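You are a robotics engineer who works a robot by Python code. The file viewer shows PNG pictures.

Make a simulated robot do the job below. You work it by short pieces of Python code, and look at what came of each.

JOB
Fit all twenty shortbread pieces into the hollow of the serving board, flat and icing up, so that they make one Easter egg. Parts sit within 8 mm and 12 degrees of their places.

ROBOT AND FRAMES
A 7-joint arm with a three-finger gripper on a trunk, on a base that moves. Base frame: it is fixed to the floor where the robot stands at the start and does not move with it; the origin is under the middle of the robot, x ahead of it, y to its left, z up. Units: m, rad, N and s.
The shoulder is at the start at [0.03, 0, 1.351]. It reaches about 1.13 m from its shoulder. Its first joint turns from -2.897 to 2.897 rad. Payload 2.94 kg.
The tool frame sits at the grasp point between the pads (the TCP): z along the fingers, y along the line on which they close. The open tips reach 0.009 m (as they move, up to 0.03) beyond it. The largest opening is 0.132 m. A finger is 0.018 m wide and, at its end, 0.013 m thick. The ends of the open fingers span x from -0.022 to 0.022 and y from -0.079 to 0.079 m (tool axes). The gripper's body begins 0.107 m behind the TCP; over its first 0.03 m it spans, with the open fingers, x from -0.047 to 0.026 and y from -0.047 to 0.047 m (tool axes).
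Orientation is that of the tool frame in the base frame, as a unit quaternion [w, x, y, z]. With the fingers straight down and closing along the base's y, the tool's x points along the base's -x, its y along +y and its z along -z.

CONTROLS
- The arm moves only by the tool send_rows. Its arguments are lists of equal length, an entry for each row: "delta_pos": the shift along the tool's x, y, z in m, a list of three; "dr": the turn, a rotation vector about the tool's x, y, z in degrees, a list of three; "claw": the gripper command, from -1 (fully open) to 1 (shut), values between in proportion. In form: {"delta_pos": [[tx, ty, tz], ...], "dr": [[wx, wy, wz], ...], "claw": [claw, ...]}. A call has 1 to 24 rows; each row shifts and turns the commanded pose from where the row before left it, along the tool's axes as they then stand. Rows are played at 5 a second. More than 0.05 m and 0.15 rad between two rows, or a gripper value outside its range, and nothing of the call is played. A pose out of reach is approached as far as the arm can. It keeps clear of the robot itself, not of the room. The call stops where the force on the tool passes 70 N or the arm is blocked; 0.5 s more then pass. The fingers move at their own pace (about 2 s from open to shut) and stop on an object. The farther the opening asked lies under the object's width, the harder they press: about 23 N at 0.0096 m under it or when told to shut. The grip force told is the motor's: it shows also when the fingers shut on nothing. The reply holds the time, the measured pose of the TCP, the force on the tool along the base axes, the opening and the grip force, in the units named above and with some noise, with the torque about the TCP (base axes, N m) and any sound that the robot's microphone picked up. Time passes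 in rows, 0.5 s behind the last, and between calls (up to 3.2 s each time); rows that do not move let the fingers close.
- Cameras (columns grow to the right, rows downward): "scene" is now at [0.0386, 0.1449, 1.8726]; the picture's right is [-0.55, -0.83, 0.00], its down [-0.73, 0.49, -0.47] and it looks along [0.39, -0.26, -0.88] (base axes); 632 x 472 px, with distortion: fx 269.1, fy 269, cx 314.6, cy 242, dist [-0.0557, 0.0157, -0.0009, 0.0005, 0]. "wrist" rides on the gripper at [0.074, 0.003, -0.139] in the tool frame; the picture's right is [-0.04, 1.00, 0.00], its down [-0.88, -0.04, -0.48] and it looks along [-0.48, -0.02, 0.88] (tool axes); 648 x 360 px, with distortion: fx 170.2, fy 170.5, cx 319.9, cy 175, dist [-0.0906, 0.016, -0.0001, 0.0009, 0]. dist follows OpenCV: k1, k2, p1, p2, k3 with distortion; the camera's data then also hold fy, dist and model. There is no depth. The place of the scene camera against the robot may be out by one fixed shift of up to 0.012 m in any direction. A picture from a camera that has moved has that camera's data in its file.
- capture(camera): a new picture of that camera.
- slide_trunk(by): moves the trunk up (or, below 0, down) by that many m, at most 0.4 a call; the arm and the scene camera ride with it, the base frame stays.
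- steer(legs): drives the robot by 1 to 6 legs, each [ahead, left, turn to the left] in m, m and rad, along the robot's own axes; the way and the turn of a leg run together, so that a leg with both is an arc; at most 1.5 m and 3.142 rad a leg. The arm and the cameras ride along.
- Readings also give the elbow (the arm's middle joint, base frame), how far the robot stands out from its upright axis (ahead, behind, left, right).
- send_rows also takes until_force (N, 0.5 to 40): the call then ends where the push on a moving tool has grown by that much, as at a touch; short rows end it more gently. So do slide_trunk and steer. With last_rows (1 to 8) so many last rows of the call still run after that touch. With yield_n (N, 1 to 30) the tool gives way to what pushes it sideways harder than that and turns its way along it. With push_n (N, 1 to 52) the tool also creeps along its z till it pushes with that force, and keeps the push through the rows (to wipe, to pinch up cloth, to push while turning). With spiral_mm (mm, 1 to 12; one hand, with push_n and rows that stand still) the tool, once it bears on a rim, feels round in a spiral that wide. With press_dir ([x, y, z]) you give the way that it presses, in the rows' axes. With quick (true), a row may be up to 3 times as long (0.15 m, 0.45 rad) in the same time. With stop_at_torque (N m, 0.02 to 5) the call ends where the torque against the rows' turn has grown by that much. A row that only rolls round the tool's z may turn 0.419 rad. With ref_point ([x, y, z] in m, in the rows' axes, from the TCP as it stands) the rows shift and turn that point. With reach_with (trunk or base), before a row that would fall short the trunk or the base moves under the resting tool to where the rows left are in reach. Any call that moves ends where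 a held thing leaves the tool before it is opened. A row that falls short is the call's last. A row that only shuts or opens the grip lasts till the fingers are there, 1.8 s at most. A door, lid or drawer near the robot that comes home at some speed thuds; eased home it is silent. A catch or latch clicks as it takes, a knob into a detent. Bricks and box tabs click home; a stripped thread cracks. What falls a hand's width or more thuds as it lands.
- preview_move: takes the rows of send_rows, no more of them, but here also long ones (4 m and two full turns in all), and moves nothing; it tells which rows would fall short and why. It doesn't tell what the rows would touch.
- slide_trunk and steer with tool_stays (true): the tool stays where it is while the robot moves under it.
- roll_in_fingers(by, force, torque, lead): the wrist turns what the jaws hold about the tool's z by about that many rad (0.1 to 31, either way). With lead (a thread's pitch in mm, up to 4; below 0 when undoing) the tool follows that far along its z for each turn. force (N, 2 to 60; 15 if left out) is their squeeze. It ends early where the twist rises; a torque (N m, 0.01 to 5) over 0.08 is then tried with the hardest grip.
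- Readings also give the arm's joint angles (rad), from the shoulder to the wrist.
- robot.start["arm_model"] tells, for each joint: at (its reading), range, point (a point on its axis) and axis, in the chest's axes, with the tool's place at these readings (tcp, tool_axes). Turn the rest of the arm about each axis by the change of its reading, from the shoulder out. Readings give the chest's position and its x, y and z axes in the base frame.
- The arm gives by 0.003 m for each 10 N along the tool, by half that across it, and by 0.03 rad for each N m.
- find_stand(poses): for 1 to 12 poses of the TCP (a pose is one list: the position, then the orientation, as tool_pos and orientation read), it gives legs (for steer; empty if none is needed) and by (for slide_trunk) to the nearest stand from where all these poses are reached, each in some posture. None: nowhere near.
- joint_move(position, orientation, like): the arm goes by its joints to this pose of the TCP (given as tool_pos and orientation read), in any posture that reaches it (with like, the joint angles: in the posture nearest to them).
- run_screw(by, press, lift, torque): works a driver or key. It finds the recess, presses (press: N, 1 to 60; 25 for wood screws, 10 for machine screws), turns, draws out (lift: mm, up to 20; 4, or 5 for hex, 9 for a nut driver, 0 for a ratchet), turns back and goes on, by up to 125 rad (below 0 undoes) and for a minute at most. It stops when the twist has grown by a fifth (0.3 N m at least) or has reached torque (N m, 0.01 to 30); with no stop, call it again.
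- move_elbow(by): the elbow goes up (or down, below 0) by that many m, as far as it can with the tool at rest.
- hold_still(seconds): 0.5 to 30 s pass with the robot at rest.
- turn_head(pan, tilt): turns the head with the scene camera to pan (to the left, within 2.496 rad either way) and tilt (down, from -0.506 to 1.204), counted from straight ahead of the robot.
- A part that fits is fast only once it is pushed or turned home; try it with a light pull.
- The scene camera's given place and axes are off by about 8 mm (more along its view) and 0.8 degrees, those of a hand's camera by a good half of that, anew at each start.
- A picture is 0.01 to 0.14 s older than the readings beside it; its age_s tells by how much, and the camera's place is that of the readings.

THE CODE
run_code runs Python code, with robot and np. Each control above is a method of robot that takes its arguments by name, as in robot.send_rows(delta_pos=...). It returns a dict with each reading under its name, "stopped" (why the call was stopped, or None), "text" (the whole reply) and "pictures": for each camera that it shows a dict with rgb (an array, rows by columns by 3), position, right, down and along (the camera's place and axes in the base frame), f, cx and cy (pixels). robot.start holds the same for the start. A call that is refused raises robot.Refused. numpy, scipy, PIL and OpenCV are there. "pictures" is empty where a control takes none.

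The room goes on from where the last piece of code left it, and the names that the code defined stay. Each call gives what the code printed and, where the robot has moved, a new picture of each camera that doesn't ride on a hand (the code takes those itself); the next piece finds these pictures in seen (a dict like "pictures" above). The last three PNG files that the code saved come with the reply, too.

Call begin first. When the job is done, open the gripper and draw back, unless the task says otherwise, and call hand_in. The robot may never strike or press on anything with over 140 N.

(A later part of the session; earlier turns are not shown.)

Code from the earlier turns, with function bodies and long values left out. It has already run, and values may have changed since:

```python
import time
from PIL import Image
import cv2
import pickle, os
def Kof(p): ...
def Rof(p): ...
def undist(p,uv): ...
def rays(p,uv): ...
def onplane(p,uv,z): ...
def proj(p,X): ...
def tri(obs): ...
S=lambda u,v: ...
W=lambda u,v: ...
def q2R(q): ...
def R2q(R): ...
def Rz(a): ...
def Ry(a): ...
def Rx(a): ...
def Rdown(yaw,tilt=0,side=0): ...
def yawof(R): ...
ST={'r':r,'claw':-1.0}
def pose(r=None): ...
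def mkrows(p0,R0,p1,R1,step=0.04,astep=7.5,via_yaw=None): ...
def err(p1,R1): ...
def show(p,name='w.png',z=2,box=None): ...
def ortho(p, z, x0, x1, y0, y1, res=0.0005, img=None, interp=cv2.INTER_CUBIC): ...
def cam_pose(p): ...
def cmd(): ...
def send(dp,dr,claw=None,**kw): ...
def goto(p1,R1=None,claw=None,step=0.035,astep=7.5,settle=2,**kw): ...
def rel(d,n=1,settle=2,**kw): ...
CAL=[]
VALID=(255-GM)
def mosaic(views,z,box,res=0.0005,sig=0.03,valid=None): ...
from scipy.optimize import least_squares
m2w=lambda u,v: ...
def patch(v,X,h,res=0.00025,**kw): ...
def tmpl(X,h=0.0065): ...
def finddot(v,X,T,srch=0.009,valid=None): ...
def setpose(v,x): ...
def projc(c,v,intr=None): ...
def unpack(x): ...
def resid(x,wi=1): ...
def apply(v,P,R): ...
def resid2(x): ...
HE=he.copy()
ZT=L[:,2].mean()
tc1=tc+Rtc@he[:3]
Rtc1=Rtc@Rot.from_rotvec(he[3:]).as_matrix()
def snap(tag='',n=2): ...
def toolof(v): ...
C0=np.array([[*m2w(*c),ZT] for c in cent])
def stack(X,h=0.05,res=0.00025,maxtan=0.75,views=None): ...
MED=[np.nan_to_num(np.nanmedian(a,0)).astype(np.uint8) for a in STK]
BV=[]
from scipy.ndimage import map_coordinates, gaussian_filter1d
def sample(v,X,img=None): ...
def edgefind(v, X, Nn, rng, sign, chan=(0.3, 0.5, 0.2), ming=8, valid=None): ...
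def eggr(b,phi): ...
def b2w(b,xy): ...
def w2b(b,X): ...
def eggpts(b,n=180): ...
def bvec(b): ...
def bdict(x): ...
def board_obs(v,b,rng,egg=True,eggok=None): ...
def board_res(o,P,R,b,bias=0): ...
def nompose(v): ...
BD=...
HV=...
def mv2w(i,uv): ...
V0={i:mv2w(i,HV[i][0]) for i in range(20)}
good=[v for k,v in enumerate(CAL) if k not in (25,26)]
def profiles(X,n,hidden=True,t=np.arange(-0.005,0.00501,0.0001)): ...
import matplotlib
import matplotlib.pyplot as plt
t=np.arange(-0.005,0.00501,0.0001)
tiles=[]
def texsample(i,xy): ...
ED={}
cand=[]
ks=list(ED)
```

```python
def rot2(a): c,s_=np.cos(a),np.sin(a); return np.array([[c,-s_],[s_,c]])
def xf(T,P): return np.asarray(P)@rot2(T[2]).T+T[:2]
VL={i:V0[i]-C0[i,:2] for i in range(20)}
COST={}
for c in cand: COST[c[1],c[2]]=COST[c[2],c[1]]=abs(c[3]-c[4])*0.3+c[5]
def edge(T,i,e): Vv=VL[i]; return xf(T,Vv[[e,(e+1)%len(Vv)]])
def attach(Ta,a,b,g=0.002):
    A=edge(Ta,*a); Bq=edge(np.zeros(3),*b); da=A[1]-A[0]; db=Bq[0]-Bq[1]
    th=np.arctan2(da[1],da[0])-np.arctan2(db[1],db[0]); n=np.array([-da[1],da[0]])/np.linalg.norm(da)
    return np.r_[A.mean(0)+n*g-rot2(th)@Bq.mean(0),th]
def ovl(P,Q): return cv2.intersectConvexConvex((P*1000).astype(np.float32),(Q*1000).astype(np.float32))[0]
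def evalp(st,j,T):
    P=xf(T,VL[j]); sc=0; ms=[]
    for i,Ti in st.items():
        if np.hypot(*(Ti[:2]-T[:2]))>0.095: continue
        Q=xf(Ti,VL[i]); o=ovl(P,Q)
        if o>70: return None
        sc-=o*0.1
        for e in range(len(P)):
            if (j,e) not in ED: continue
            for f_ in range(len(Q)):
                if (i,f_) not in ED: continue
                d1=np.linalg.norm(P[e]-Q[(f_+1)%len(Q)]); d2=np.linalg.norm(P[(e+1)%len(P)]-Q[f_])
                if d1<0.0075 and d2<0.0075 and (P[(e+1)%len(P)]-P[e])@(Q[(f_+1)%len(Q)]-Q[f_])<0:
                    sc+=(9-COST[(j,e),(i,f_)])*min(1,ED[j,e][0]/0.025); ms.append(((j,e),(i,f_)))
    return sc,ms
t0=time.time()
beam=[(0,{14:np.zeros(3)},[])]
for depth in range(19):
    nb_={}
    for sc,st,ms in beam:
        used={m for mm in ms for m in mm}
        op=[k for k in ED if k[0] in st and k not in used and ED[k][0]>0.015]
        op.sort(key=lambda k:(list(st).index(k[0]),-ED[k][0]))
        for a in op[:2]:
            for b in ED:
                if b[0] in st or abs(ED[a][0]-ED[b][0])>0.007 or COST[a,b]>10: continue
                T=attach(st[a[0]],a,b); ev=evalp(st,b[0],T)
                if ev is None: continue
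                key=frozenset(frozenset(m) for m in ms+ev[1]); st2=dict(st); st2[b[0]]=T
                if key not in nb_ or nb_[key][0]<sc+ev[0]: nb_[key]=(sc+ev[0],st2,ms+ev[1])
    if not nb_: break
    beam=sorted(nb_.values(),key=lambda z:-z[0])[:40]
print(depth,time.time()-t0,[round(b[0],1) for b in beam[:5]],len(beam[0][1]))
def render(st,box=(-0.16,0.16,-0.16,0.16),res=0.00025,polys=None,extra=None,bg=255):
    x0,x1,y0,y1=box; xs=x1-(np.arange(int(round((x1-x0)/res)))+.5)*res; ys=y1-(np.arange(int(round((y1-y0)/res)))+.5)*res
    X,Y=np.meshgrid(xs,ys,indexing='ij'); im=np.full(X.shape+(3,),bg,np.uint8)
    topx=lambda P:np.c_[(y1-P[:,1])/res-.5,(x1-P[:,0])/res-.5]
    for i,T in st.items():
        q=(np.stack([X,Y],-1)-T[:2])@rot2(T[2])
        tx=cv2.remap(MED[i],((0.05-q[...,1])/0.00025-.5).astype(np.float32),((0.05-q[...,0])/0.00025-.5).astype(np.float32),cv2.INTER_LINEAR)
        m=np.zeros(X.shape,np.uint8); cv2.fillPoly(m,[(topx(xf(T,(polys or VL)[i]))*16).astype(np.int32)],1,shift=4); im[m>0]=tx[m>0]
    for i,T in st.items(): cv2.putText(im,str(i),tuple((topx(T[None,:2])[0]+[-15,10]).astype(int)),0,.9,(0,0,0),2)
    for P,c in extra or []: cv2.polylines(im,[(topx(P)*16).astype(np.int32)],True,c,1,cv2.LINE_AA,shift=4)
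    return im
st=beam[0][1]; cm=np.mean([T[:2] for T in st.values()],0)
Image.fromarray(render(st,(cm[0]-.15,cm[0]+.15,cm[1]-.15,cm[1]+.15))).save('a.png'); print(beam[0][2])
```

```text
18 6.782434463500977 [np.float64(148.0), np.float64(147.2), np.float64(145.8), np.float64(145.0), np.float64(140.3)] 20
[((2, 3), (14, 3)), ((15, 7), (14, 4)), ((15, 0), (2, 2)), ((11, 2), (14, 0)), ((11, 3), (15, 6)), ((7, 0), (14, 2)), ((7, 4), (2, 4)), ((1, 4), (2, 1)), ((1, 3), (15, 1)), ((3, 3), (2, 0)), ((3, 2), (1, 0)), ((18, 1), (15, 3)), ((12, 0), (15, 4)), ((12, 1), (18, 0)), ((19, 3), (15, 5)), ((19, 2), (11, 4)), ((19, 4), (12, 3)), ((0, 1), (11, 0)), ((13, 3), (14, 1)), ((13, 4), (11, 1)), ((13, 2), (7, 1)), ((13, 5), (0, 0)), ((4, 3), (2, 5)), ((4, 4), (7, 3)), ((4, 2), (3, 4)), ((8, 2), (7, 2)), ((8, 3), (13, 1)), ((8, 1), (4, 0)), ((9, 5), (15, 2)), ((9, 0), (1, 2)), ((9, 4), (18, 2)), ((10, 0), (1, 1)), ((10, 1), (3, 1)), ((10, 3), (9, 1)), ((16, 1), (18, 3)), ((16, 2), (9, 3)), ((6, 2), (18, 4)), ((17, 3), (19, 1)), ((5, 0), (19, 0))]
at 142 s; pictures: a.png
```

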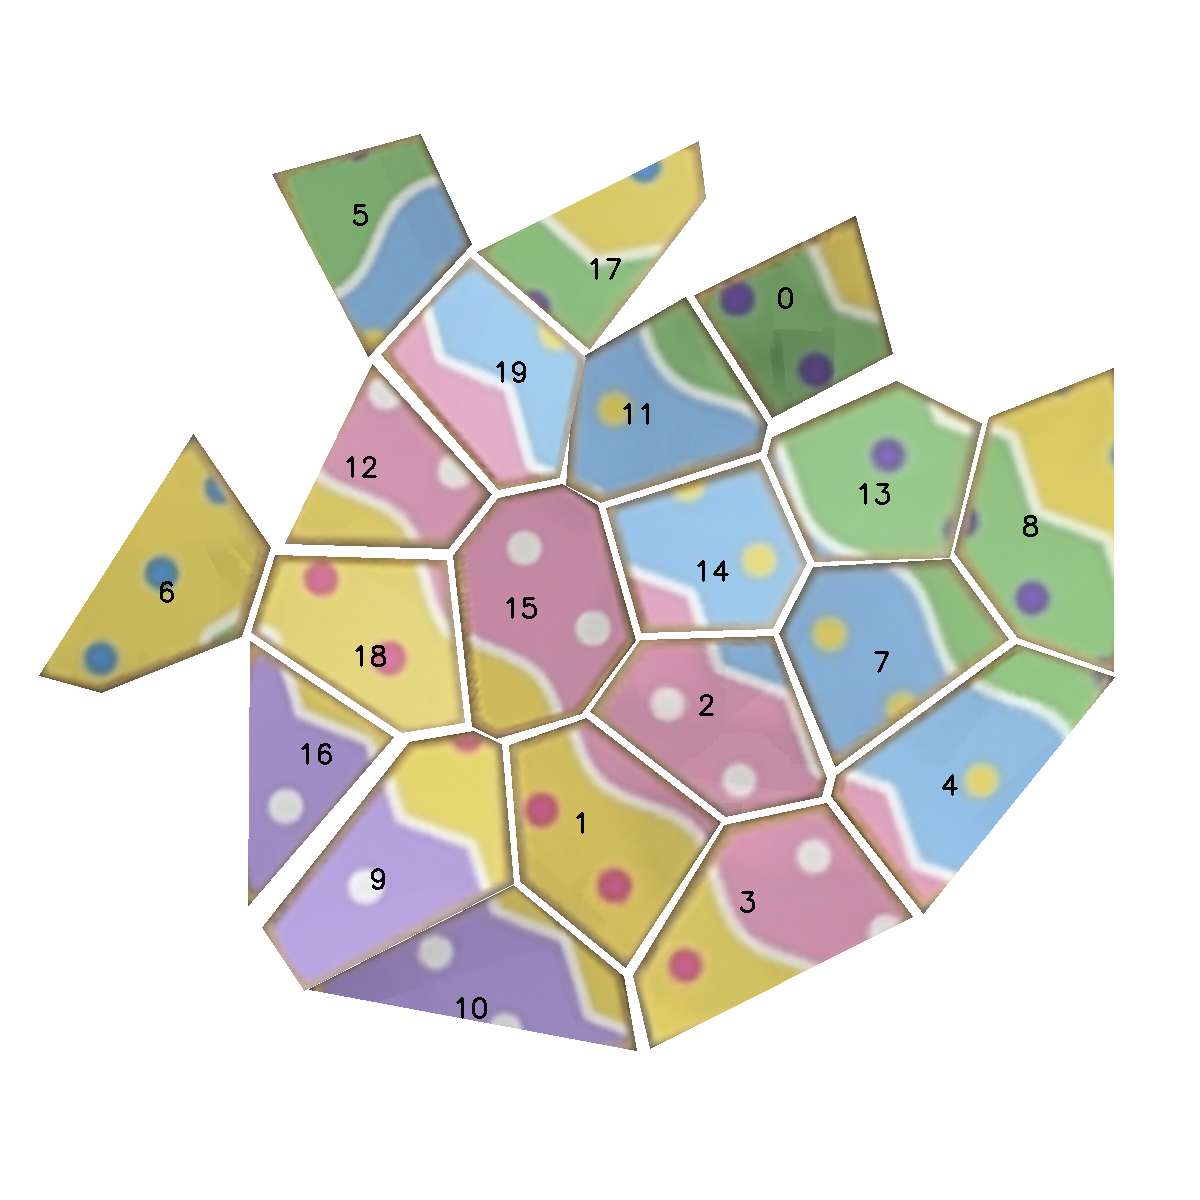

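```python
MATCH=[m for m in beam[0][2] if m[0][0] not in (5,6,17)]+[((5,0),(19,1)),((5,3),(11,5)),((5,2),(17,3)),((17,2),(0,2)),((0,3),(6,3)),((6,2),(13,0)),((6,1),(8,4)),((6,4),(17,1))]
HV[18]=(HV[18][0],4)
st=dict(beam[0][1]); st[5]=attach(st[19],(19,1),(5,0)); st[17]=attach(st[0],(0,2),(17,2)); st[6]=attach(st[13],(13,0),(6,2))
used=[m for mm in MATCH for m in mm]; print('unmatched',[k for k in ED if k not in used])
# edge offset by the integral method, over all views with a dark outside
TAN=np.array([190,150,95.])
tt=np.arange(-0.004,0.00301,0.0002)
def edge_off(X,n):
    es=[];ws=[]
    for v in good:
        c=v['position']-X
        if np.hypot(c[0],c[1])>0.8*c[2] or c[2]>0.24: continue
        Q=(X+tt[:,None]*n)[None]
        if sample(v,Q,VALID).min()<250: continue
        Lm=sample(v,Q)[0]@np.array([.3,.59,.11]); lin=Lm[:6].mean(); lo=Lm[(tt>0.0006)].min()
        if lo>0.55*lin or np.ptp(Lm[:6])>12: continue
        th=(0.80*lin*0.5+0.5*lo) if lin>175 else (0.9*lin*0.5+0.5*lo)
        k=np.where((Lm[:-1]>=th)&(Lm[1:]<th))[0]
        if len(k)==0: continue
        k=k[0]; es.append(tt[k]+0.0002*(Lm[k]-th)/(Lm[k]-Lm[k+1]))
    return (np.median(es),len(es)) if es else (np.nan,0)
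SAG={3:.0028,4:.0045,5:.0018,6:.0062,8:.0075,9:.0006,10:.0095,12:.0018,16:.003,17:.0045,18:.0003}
CURV={}; LINES={}
for i in range(20):
    Vv=V0[i]; out=[]
    for e in range(len(Vv)):
        A=Vv[e];B=Vv[(e+1)%len(Vv)]; Ln=np.linalg.norm(B-A); d_=(B-A)/Ln; n=np.array([-d_[1],d_[0],0])
        curved=e==HV[i][1]
        ss=np.arange(0.003,Ln-0.0029,0.0015)/Ln if Ln>0.009 else np.array([.5])
        co=np.array([-4*SAG[i],4*SAG[i],0]) if curved else np.zeros(2)
        for it in range(2):
            o=[]
            for s_ in ss:
                base=np.polyval(co,s_); sl=np.polyval(np.polyder(co),s_)/Ln; n2=np.r_[n[:2]-sl*d_,0]; n2/=np.linalg.norm(n2)
                of,k=edge_off(np.r_[A+(B-A)*s_+n[:2]*base,ZT],n2); o.append(base+of*np.hypot(1,sl))
            o=np.array(o); ok=np.isfinite(o)
            deg=(3 if Ln>0.05 else 2) if curved and Ln>0.03 else (1 if Ln>0.015 else 0)
            if ok.sum()>deg+1 or (deg==0 and ok.any()):
                # ends of the hand outline as weak anchors
                sx=np.r_[ss[ok],0,1]; ox=np.r_[o[ok],0,0]; w=np.r_[np.ones(ok.sum()),.5,.5]
                for k in range(3):
                    co=np.polyfit(sx,ox,deg,w=w); rr=ox-np.polyval(co,sx); w=np.r_[np.ones(ok.sum()),.5,.5]/np.sqrt(1+(rr/0.0002)**2)
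                if deg==0: co=np.r_[0,co]
        LINES[i,e]=(A,B,n[:2],co); out.append('%d:%.1f/%.1f/%.1f(%d/%d)'%(e,np.polyval(co,0)*1e3,np.polyval(co,.5)*1e3,np.polyval(co,1)*1e3,ok.sum(),len(ok)))
    print(i,out)
```

```text
unmatched [(18, 4), (19, 0)]
0 ['0:0.4/0.5/0.7(15/19)', '1:-0.1/0.3/0.7(21/21)', '2:0.0/0.2/0.4(25/26)', '3:-0.0/0.1/0.2(20/20)']
1 ['0:0.1/0.3/0.6(25/25)', '1:-0.3/-0.1/0.1(19/19)', '2:0.4/0.5/0.5(15/19)', '3:0.4/0.1/-0.1(10/10)', '4:0.0/0.4/0.8(25/25)']
2 ['0:-0.2/-0.0/0.2(10/13)', '1:-0.1/-0.1/-0.0(25/25)', '2:-0.4/0.2/0.7(11/11)', '3:0.8/0.6/0.4(19/19)', '4:0.2/0.4/0.6(8/22)', '5:0.1/0.1/0.1(1/1)']
3 ['0:0.4/3.6/0.1(43/46)', '1:0.1/0.1/0.2(9/9)', '2:-0.4/-0.5/-0.6(26/26)', '3:-0.3/0.0/0.3(14/14)', '4:0.3/0.3/0.4(20/20)']
4 ['0:0.3/0.5/0.6(14/14)', '1:0.0/4.7/-0.5(46/47)', '2:0.2/-0.0/-0.2(21/21)', '3:0.0/0.0/0.0(1/1)', '4:0.8/0.4/-0.1(33/34)']
5 ['0:-0.2/0.2/0.6(22/22)', '1:-0.1/2.4/-1.5(29/31)', '2:1.6/0.9/0.3(22/22)', '3:0.1/0.1/0.0(17/17)']
6 ['0:0.1/6.4/-0.6(44/44)', '1:0.1/-0.2/-0.4(18/19)', '2:-0.4/-0.6/-0.9(12/12)', '3:-0.6/-0.5/-0.4(20/22)', '4:-0.2/0.0/0.2(5/7)']
7 ['0:0.1/0.1/0.1(9/9)', '1:0.1/-0.1/-0.3(19/19)', '2:0.1/0.3/0.4(13/13)', '3:1.0/0.7/0.4(32/32)', '4:0.4/0.3/0.2(21/21)']
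8 ['0:-0.5/7.4/0.4(45/47)', '1:1.4/0.9/0.3(13/14)', '2:0.8/0.5/0.2(14/14)', '3:0.6/1.0/1.3(20/20)', '4:0.9/0.9/0.8(19/19)']
9 ['0:-0.3/-0.5/-0.6(20/20)', '1:-0.2/0.4/1.0(36/36)', '2:1.6/1.6/1.6(9/9)', '3:0.1/0.3/0.5(34/36)', '4:0.2/0.1/-0.1(6/7)', '5:-0.2/-0.2/-0.2(1/1)']
10 ['0:0.7/0.4/0.1(16/20)', '1:-0.2/0.2/0.5(9/9)', '2:0.8/11.1/1.4(33/52)', '3:0.6/0.5/0.4(32/35)']
11 ['0:-0.1/-0.0/0.1(20/22)', '1:0.2/0.2/0.2(1/1)', '2:0.6/0.7/0.9(25/25)', '3:-0.2/-0.2/-0.2(3/3)', '4:-0.0/0.1/0.2(17/17)', '5:-0.0/0.1/0.2(18/18)']
12 ['0:-0.5/-0.4/-0.2(8/8)', '1:-0.5/-0.2/0.1(24/24)', '2:1.4/2.6/-0.5(30/30)', '3:0.1/0.1/0.0(26/26)']
13 ['0:0.4/0.0/-0.4(10/12)', '1:0.2/0.7/1.2(17/20)', '2:1.6/1.1/0.5(13/19)', '3:-0.1/0.2/0.4(8/16)', '4:-0.0/-0.0/-0.0(1/1)', '5:0.3/0.2/0.0(19/19)']
14 ['0:0.2/0.2/0.1(24/24)', '1:0.5/0.4/0.3(15/16)', '2:1.1/1.3/1.6(6/9)', '3:1.9/1.2/0.5(17/18)', '4:-0.2/0.3/0.8(17/18)']
15 ['0:0.2/0.3/0.4(12/12)', '1:1.0/0.7/0.4(11/11)', '2:0.1/0.1/0.1(1/1)', '3:-0.2/-0.1/-0.1(24/25)', '4:0.6/0.3/-0.0(9/9)', '5:0.1/-0.0/-0.1(7/7)', '6:0.1/0.1/0.1(3/3)', '7:0.2/-0.1/-0.4(20/20)']
16 ['0:0.8/5.0/0.5(40/40)', '1:0.6/0.5/0.3(22/25)', '2:0.3/0.7/1.1(33/34)']
17 ['0:0.5/5.7/0.8(38/38)', '1:0.4/0.4/0.4(6/6)', '2:0.9/1.1/1.4(20/28)', '3:0.5/0.6/0.7(17/21)']
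18 ['0:0.6/0.6/0.6(25/25)', '1:0.2/0.8/1.5(18/24)', '2:2.5/1.7/1.0(6/7)', '3:0.3/0.2/0.0(24/27)', '4:0.3/0.3/0.4(10/10)']
19 ['0:0.8/0.9/1.0(17/18)', '1:1.0/0.7/0.5(13/22)', '2:1.5/1.2/0.9(6/17)', '3:0.6/0.6/0.7(6/7)', '4:0.9/0.7/0.5(26/26)']
at 142 s; pictures: none, as the robot has not moved
```

```python
tt=np.arange(-0.0045,0.00351,0.0002)
CH=np.array([[1,0,-1],[-.5,1,-.5]]).T*np.array([1,1.15])
def chroma_prof(X,n):
    out=[]
    for v in good:
        c=v['position']-X
        if np.hypot(c[0],c[1])>0.9*c[2] or c[2]>0.24 or c[:2]@n[:2]>0.003: continue
        Q=(X+tt[:,None]*n)[None]
        if sample(v,Q,VALID).min()<250: continue
        I=sample(v,Q)[0]; Cc=I@CH; ci=Cc[:4].mean(0); co=Cc[-3:].mean(0)
        if np.linalg.norm(ci)<35 or np.ptp(I[:7],axis=0).max()>14: continue
        sc=I[:4].mean(0).max()/210
        out.append(np.r_[(ci-co)/sc,((Cc-co).sum(0)*0.2)/sc])
    return np.array(out).reshape(-1,4)
PR={}
for i in range(20):
    Vv=V0[i]
    for e in range(len(Vv)):
        A,B,n2,co=LINES[i,e]; Ln=np.linalg.norm(B-A); d_=(B-A)/Ln
        if e!=HV[i][1]: co=np.zeros(2)
        ss=np.arange(0.0035,Ln-0.0034,0.0015)/Ln if Ln>0.009 else np.array([.5]); L_=[]
        for s_ in ss:
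            base=np.polyval(co,s_); sl=np.polyval(np.polyder(co),s_)/Ln; n3=np.r_[n2-sl*d_,0]; n3/=np.linalg.norm(n3)
            L_.append((s_,base,np.hypot(1,sl),chroma_prof(np.r_[A+(B-A)*s_+n2*base,ZT],n3)))
        PR[i,e]=L_
D=np.concatenate([l[3] for L_ in PR.values() for l in L_]); print(D.shape)
u=D[:,:2]/np.linalg.norm(D[:,:2],axis=1)[:,None]; pn=np.c_[-u[:,1],u[:,0]]
Kc=least_squares(lambda K:((D[:,2:]-K)*pn).sum(1),[80,0],loss='soft_l1',f_scale=10).x; print('K',Kc)
ei=((D[:,2:]-Kc)*u).sum(1)/np.linalg.norm(D[:,:2],axis=1)-4.6
ang=np.degrees(np.arctan2(u[:,1],u[:,0]))
for a in range(-180,180,30):
    m=(ang>=a)&(ang<a+30)
    if m.sum()>30: print(a,m.sum(),np.median(D[m,:2],0),np.median(ei[m]),np.std(ei[m]))
```

```text
(9879, 4)
K [100.266    9.4374]
-180 83 [-69.4813  -0.4726] -1.1590183800933254 0.6700429781634961
-150 708 [-35.3712 -45.1602] -0.5375580311468742 1.0825994348601768
-120 70 [-21.3835 -40.0717] -1.051418043173066 0.7049590669190547
-60 1206 [ 39.4557 -48.6771] -1.165445450621276 0.4646839936350197
0 3210 [114.6012  43.1056] -1.1846582714374558 0.5097002592899986
30 34 [41.466  32.4653] -1.4684088977827559 1.0860614171615124
60 2323 [21.8855 68.7614] -1.1102452980021051 0.49779103046972084
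150 2243 [-70.1291   2.7097] -0.8737560252094885 0.7920411807221588
at 142 s; pictures: none, as the robot has not moved
```

```python
POLY={};VR={};CRV={}
for i in range(20):
    Vv=V0[i]; out=[]; cos_={}
    for e in range(len(Vv)):
        A,B,n2,co0=LINES[i,e]; Ln=np.linalg.norm(B-A); curved=e==HV[i][1]
        sx=[];ox=[];w=[]
        for s_,base,k,Dd in PR[i,e]:
            if len(Dd)==0: continue
            nn=np.linalg.norm(Dd[:,:2],axis=1); ee=((Dd[:,2:]-Kc)*Dd[:,:2]).sum(1)/nn**2-4.6+1.03
            sx.append(s_); ox.append(base+np.median(ee)*k/1000); w.append(min(1,np.sqrt(len(ee)/3)))
        nmeas=len(sx); sx=np.r_[sx,0,1]; ox=np.r_[ox,0,0]; w0=np.r_[w,.8,.8]; w=w0
        deg=(3 if Ln>0.05 else 2) if curved else 1
        for k in range(5):
            co=np.polyfit(sx,ox,deg,w=w); rr=ox-np.polyval(co,sx); w=w0/np.sqrt(1+(rr/0.0003)**2)
        cos_[e]=co; out.append('%d:%.1f/%.1f/%.1f(%d)'%(e,np.polyval(co,0)*1e3,np.polyval(co,.5)*1e3,np.polyval(co,1)*1e3,nmeas))
    print(i,out)
    pt=lambda e,s_:LINES[i,e][0]+(LINES[i,e][1]-LINES[i,e][0])*s_+LINES[i,e][2]*np.polyval(cos_[e],s_)
    nv=len(Vv); Vn=[]; sp={}
    for e in range(nv):
        pe=(e-1)%nv; so_=least_squares(lambda z:np.r_[(pt(pe,z[0])-pt(e,z[1]))*1000,0.05*(z-[1,0])],[1,0]).x; Vn.append(pt(e,so_[1])); sp[pe,1]=so_[0]; sp[e,0]=so_[1]
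    VR[i]=np.array(Vn)-C0[i,:2]; P=[]
    for e in range(nv):
        P.append(Vn[e])
        if e==HV[i][1]:
            m=max(2,int(np.linalg.norm(LINES[i,e][1]-LINES[i,e][0])/0.007)); cs=[pt(e,s_) for s_ in np.linspace(sp[e,0],sp[e,1],m+1)[1:-1]]; P+=cs; CRV[i]=np.array([Vn[e]]+cs+[Vn[(e+1)%nv]])-C0[i,:2]
    POLY[i]=np.array(P)-C0[i,:2]
CRV[19]=VR[19][[0,1]]
# joint fit in the board frame
def eggdist(q):
    ph=np.arctan2(q[:,1],q[:,0]); r_=eggr(BD,ph); dr=(eggr(BD,ph+1e-4)-r_)/1e-4
    return (r_-np.hypot(q[:,0],q[:,1]))*r_/np.hypot(r_,dr)
def fres(x,ret=False):
    T=x[:60].reshape(20,3); g,g2=x[60:62]; out=[]
    for a,b in MATCH:
        for (i,e),(j,f_) in ((a,b),(b,a)):
            P=xf(T[i],VR[i][[e,(e+1)%len(VR[i])]]); Q=xf(T[j],VR[j][[f_,(f_+1)%len(VR[j])]])
            Ln=np.linalg.norm(P[1]-P[0]); d_=(P[1]-P[0])/Ln; n=np.array([-d_[1],d_[0]]); out+=list(((Q-P[0])@n-g)*min(1,Ln/0.02))
    for i in CRV: out+=list((eggdist(xf(T[i],CRV[i]))-g2)*np.sqrt(4/len(CRV[i])))
    return np.array(out)*1000
cm=np.mean([T[:2] for T in st.values()],0); tip=st[9][:2]-cm; a0=-np.arctan2(tip[1],tip[0]); best=None
for da in (0,.15,-.15,np.pi):
    x0=np.r_[np.concatenate([np.r_[rot2(a0+da)@(st[i][:2]-cm),st[i][2]+a0+da] for i in range(20)]),0.002,0.003]
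    so=least_squares(fres,x0,loss='soft_l1',f_scale=0.5,x_scale=np.r_[np.tile([1e-3,1e-3,.03],20),1e-3,1e-3]); print(da,so.cost,so.x[60:],np.std(so.fun))
    if best is None or so.cost<best.cost: best=so
SOL={i:best.x[3*i:3*i+3].copy() for i in range(20)}
Image.fromarray(render(SOL,(-.14,.14,-.12,.12),res=0.0002,polys=POLY,extra=[(eggpts(BD)[0],(0,0,0))])).save('a.png')
```

```text
0 ['0:0.8/0.8/0.8(16)', '1:-0.6/-0.2/0.2(16)', '2:0.0/0.0/0.0(0)', '3:0.0/0.1/0.1(17)']
1 ['0:0.2/0.4/0.6(24)', '1:-0.3/-0.3/-0.4(18)', '2:-0.7/-0.7/-0.8(13)', '3:-0.2/-0.2/-0.1(9)', '4:0.1/0.2/0.2(18)']
2 ['0:-0.0/0.1/0.2(9)', '1:-0.1/-0.1/-0.2(24)', '2:-1.5/-1.3/-1.1(10)', '3:0.0/0.0/0.0(0)', '4:-0.0/0.0/0.0(6)', '5:-0.1/-0.1/-0.1(1)']
3 ['0:0.0/3.7/0.1(37)', '1:-0.2/-0.1/0.0(8)', '2:-0.9/-1.4/-2.0(21)', '3:0.0/0.0/0.0(0)', '4:-0.1/-0.2/-0.2(19)']
4 ['0:0.7/0.4/0.2(13)', '1:-0.3/4.1/-0.2(40)', '2:0.0/0.0/0.0(0)', '3:0.0/0.0/0.0(0)', '4:-0.2/-0.2/-0.2(28)']
5 ['0:0.0/0.3/0.5(19)', '1:-0.3/1.7/-2.7(27)', '2:0.2/0.1/0.0(21)', '3:0.3/0.4/0.5(14)']
6 ['0:0.3/6.3/-0.4(43)', '1:-1.0/-1.3/-1.5(17)', '2:-1.3/-1.3/-1.2(11)', '3:-0.9/-0.7/-0.4(15)', '4:0.1/0.2/0.2(5)']
7 ['0:0.7/0.6/0.4(8)', '1:0.7/0.2/-0.3(14)', '2:-0.5/-0.3/-0.2(13)', '3:0.1/-0.5/-1.1(27)', '4:0.4/0.3/0.1(20)']
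8 ['0:-0.4/7.3/-0.2(41)', '1:-0.2/-0.2/-0.1(13)', '2:-0.1/-0.4/-0.6(11)', '3:-1.0/-0.4/0.3(15)', '4:0.4/0.2/0.0(17)']
9 ['0:-0.3/-0.4/-0.4(19)', '1:-1.0/-0.4/0.1(34)', '2:0.1/0.8/-0.0(4)', '3:-1.0/-0.7/-0.5(31)', '4:-0.0/-0.3/-0.6(6)', '5:-0.2/-0.2/-0.2(1)']
10 ['0:0.1/0.0/-0.0(5)', '1:-1.0/-0.5/-0.0(5)', '2:0.0/9.3/0.0(12)', '3:1.5/1.2/0.8(25)']
11 ['0:0.1/0.1/0.0(15)', '1:-0.1/-0.1/-0.1(1)', '2:-0.8/-0.7/-0.7(24)', '3:-0.4/-0.3/-0.2(2)', '4:-0.6/-0.3/0.0(17)', '5:0.7/0.3/-0.0(16)']
12 ['0:-0.3/-0.3/-0.3(7)', '1:-1.1/-0.7/-0.3(22)', '2:1.6/2.0/-0.1(25)', '3:0.3/0.1/-0.2(14)']
13 ['0:0.3/0.1/-0.0(5)', '1:-0.6/-0.6/-0.6(18)', '2:0.1/-0.2/-0.4(14)', '3:0.0/0.0/0.0(0)', '4:0.0/0.0/0.0(0)', '5:0.1/-0.1/-0.2(19)']
14 ['0:0.4/-0.1/-0.7(17)', '1:0.1/0.5/0.9(15)', '2:0.7/0.4/0.1(8)', '3:-0.1/-0.1/-0.0(15)', '4:-0.4/-0.5/-0.7(14)']
15 ['0:-0.4/-0.6/-0.9(11)', '1:-0.2/-0.4/-0.6(9)', '2:-0.0/-0.0/-0.0(1)', '3:-0.2/-0.4/-0.6(22)', '4:0.3/0.2/0.1(8)', '5:0.2/0.1/-0.0(7)', '6:0.3/0.2/0.2(3)', '7:0.4/0.2/-0.1(19)']
16 ['0:-1.0/3.3/-0.0(12)', '1:-0.9/0.4/1.7(10)', '2:0.9/1.3/1.8(29)']
17 ['0:0.3/5.5/0.4(35)', '1:-0.1/-0.3/-0.5(6)', '2:-0.0/0.1/0.3(24)', '3:0.6/0.5/0.3(19)']
18 ['0:-0.0/-0.1/-0.2(21)', '1:-0.1/-0.1/-0.1(12)', '2:0.9/0.5/0.1(7)', '3:0.0/-0.0/-0.1(23)', '4:0.0/0.1/-0.1(9)']
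19 ['0:0.1/0.4/0.6(15)', '1:0.9/0.7/0.4(17)', '2:-0.0/0.3/0.5(16)', '3:-0.0/-0.0/-0.0(3)', '4:-0.2/-0.3/-0.3(26)']
0 8.197269078274212 [0.0029 0.001 ] 0.2690666766107717
0.15 8.197269078271159 [0.0029 0.001 ] 0.26906667850859367
-0.15 8.197269078274246 [0.0029 0.001 ] 0.26906668721573634
3.141592653589793 147.08004779962693 [-0.0001  0.0065] 2.0798030441168622
at 142 s; pictures: a.png
```

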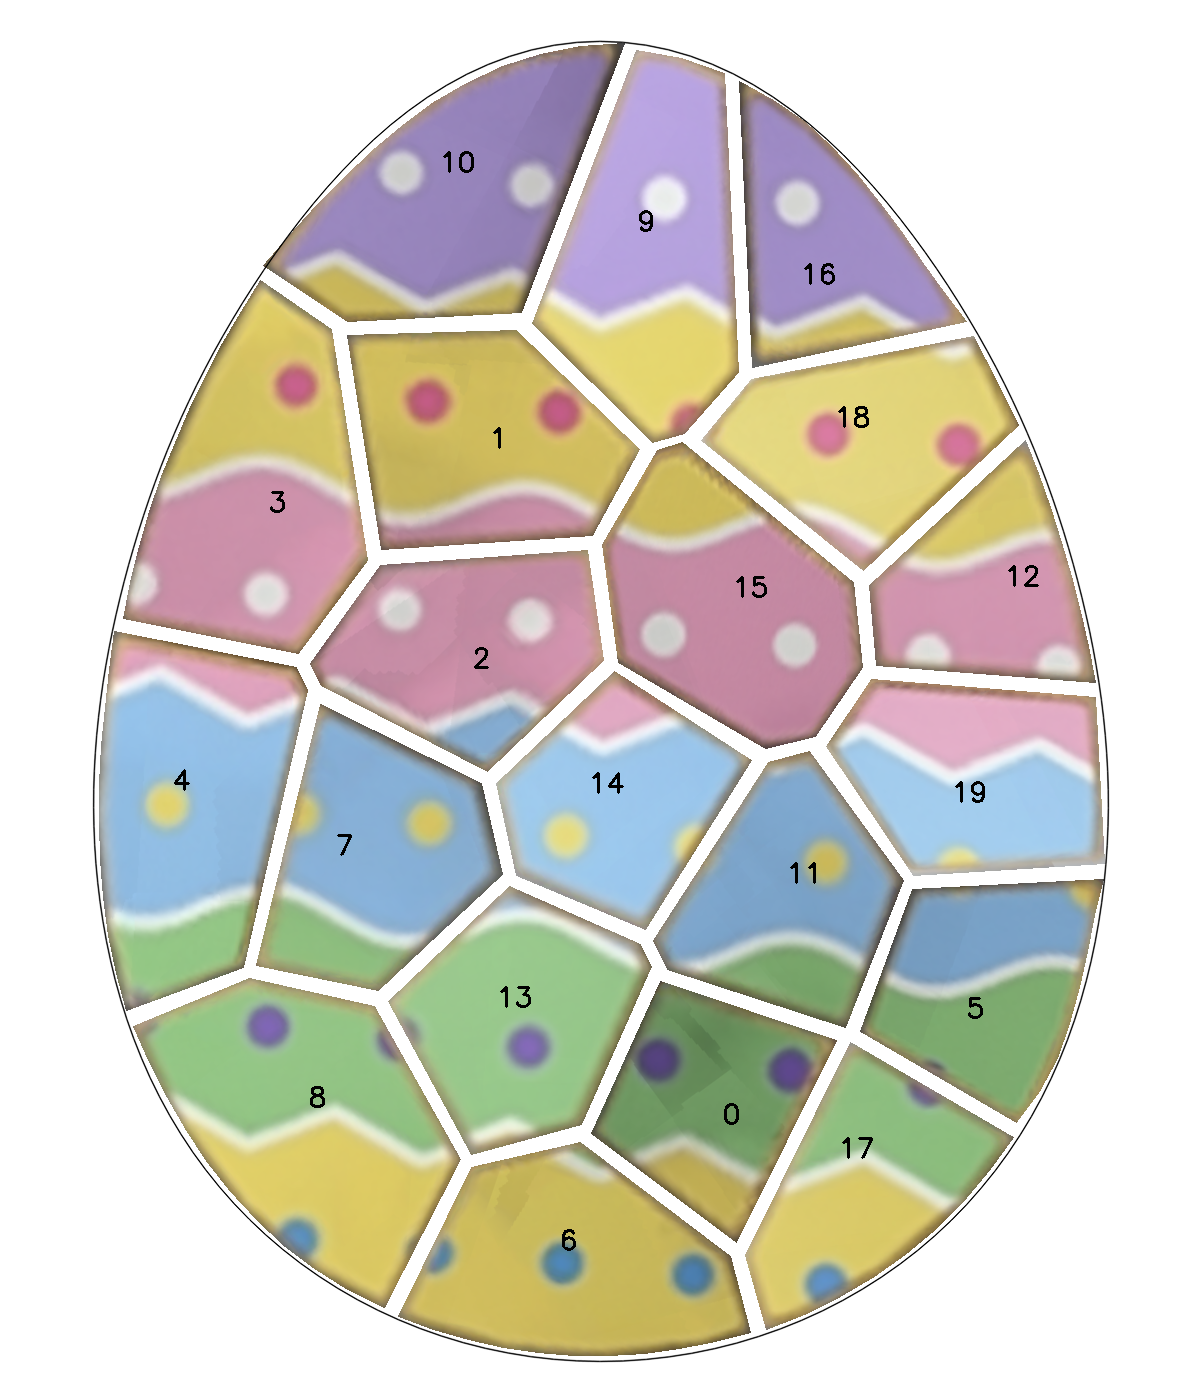

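```python
pickle.dump(dict(SOL=SOL,POLY=POLY,VR=VR,C0=C0,MED=MED,BD=BD,HE=HE,MATCH=MATCH),open('sol.pkl','wb'))
def clawof(w): return float(np.clip(1-2*w/0.132,-1,1))
def grip(w,rows=3):
    return send([[0,0,0]]*rows,[[0,0,0]]*rows,clawof(w))
goto([0.64,-0.36,0.96],0,settle=3)
GP={}
for w in (0.09,0.07,0.06,0.05,0.04,0.03,0.0):
    r=grip(w); r=robot.hold_still(seconds=0.5); ST['r']=r; GP[w]=snap('grip'); print(w,r['grip_width'],r['gripper_force'],r['time_s'])
Image.fromarray(np.vstack([np.hstack([cv2.resize(GP[w]['rgb'][100:290,220:440],None,fx=3,fy=3,interpolation=cv2.INTER_CUBIC) for w in ws]) for ws in ((0.09,0.07,0.05),(0.04,0.03,0.0))])).save('a.png')
```

```text
0.09 0.0897 0.0 144.9
0.07 0.0693 0.0 146.8
0.06 0.0594 0.1 148.5
0.05 0.0496 0.0 150.2
0.04 0.0397 0.1 152.0
0.03 0.0295 0.1 153.6
0.0 0.0 19.9 155.5
at 156 s; pictures: scene, a.png
```

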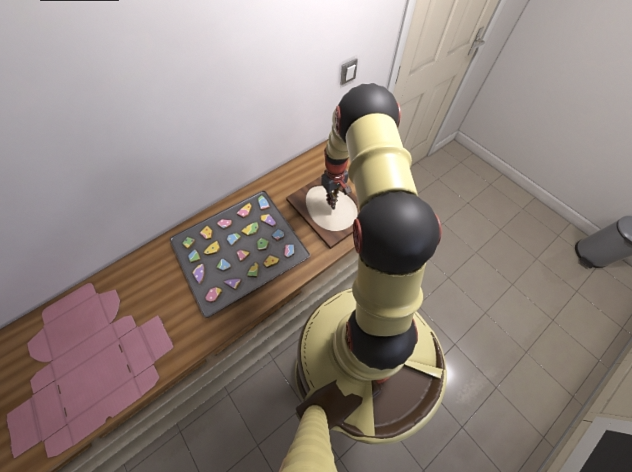

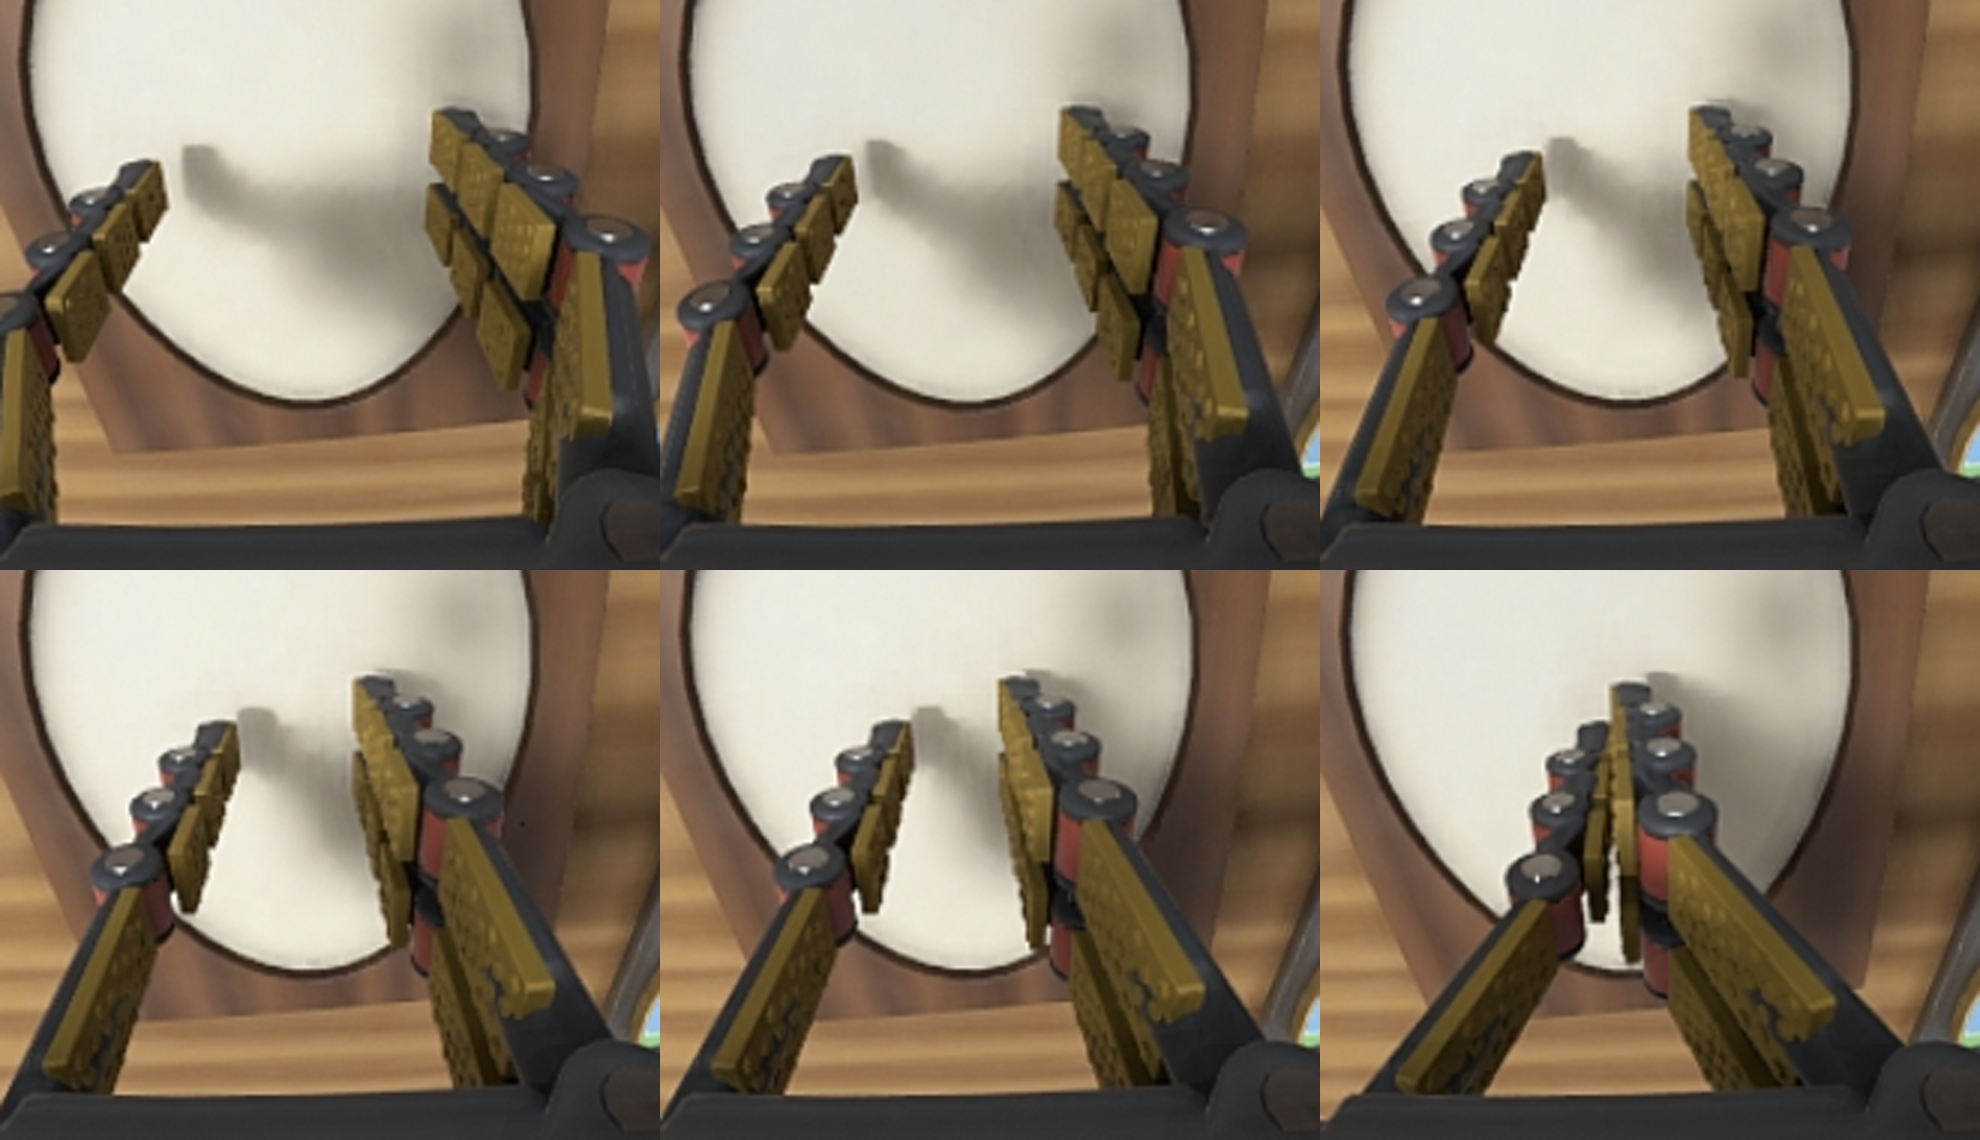

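```python
TCAM=dict(position=tc1,right=Rtc1[:,0],down=Rtc1[:,1],along=Rtc1[:,2],f=170.2,fy=170.5,cx=319.4,cy=174.5,dist=CAL[0]['dist'])
def toolpt(uv,x):
    d=rays(TCAM,uv)[0]; return (tc1+d*(x-tc1[0])/d[0])*1000
Z3=lambda u,v,c,r_:(220+(u-660*c+.5)/3-.5,100+(v-570*r_+.5)/3-.5)
for w,c,r_,a,b,d_ in [(0.09,0,0,(432,111),(160,162),(427,184)),(0.07,1,0,(1059,109),(852,156),(1056,183)),(0.05,2,0,(1689,108),(1541,153),(1687,181)),(0.04,0,1,(353,679),(236,723),(352,753)),(0.03,1,1,(998,679),(910,723),(998,753))]:
    print(w,toolpt(Z3(*a,c,r_),0.022),toolpt(Z3(*b,c,r_),0.009),toolpt(Z3(*d_,c,r_),-0.004))
print(toolpt(W(783,286),0.022),toolpt(W(496,324),0.009))
def tipz(w): return np.interp(w,[0,0.02,0.03,0.04,0.05,0.06,0.07,0.09,0.11,0.132],[0.0285,0.0297,0.030,0.030,0.0296,0.0289,0.0278,0.0242,0.018,0.009])
BODY=np.zeros((360,648),np.uint8); cv2.fillPoly(BODY,[(np.array([(360,572),(300,588),(180,720),(1085,720),(975,588),(935,562),(915,525),(860,508),(815,520),(803,540),(455,543),(440,562)])/2).astype(np.int32)],255)
def validmask(w,m=0.0012):
    im=BODY.copy(); zt=tipz(w)
    for sg,x0,x1 in ((1,.004,.022),(1,-.022,-.004),(-1,-.009,.009)):
        secs=[(w/2-m,w/2+.013+m,zt+m,0),(w/2-m,w/2+.014+m,zt-.012,0),(w/2-m,w/2+.022+m,zt-.020,.002),(w/2-m,w/2+.026+m,zt-.075,.003)]
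        base=[(w/2+.004,w/2+.026,zt-.072,.003),(0.018,0.047,-0.107,.003)]
        for ch in (secs,base):
            for a,b in zip(ch[:-1],ch[1:]):
                P=np.array([[x,sg*y,s_[2]] for s_ in (a,b) for y in s_[:2] for x in (x0-m-s_[3],x1+m+s_[3])])
                Q=np.concatenate([P[k]+(P-P[k])*f_ for k in range(8) for f_ in (0,.5)])
                cv2.fillConvexPoly(im,(cv2.convexHull(proj(TCAM,Q).astype(np.float32))*16).astype(np.int32),255,shift=4)
    im[:2]=255;im[-2:]=255;im[:,:2]=255;im[:,-2:]=255
    return 255-im
def ovmask(v,w):
    im=cv2.resize(v['rgb'],None,fx=3,fy=3,interpolation=cv2.INTER_CUBIC); m=cv2.resize(validmask(w),None,fx=3,fy=3,interpolation=cv2.INTER_NEAREST)
    im[cv2.morphologyEx(m,cv2.MORPH_GRADIENT,np.ones((2,2),np.uint8))>0]=(255,0,0); return im[300:900,450:1500]
Image.fromarray(np.vstack([np.hstack([ovmask(GP[0.07],0.07),ovmask(GP[0.04],0.04)]),np.hstack([ovmask(BV[2],0.132),ovmask(GP[0.0],0.0)])])).save('a.png')
```

```text
0.09 [22.     44.3258 20.9047] [  9.     -44.8472  20.7274] [-4.     44.7673 22.3835]
0.07 [22.     34.4451 24.493 ] [  9.     -34.7993  24.8353] [-4.     34.4174 24.2286]
0.05 [22.     25.0459 27.0112] [  9.     -25.0796  26.3366] [-4.     24.6906 26.9061]
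0.04 [22.     19.7759 26.6349] [  9.     -19.8546  25.6317] [-4.     19.3356 25.7395]
0.03 [22.     14.925  27.3855] [  9.     -15.0299  24.9902] [-4.     14.492  26.2346]
[22.     63.33    0.5806] [  9.     -64.461    3.5536]
at 156 s; pictures: none, as the robot has not moved
```

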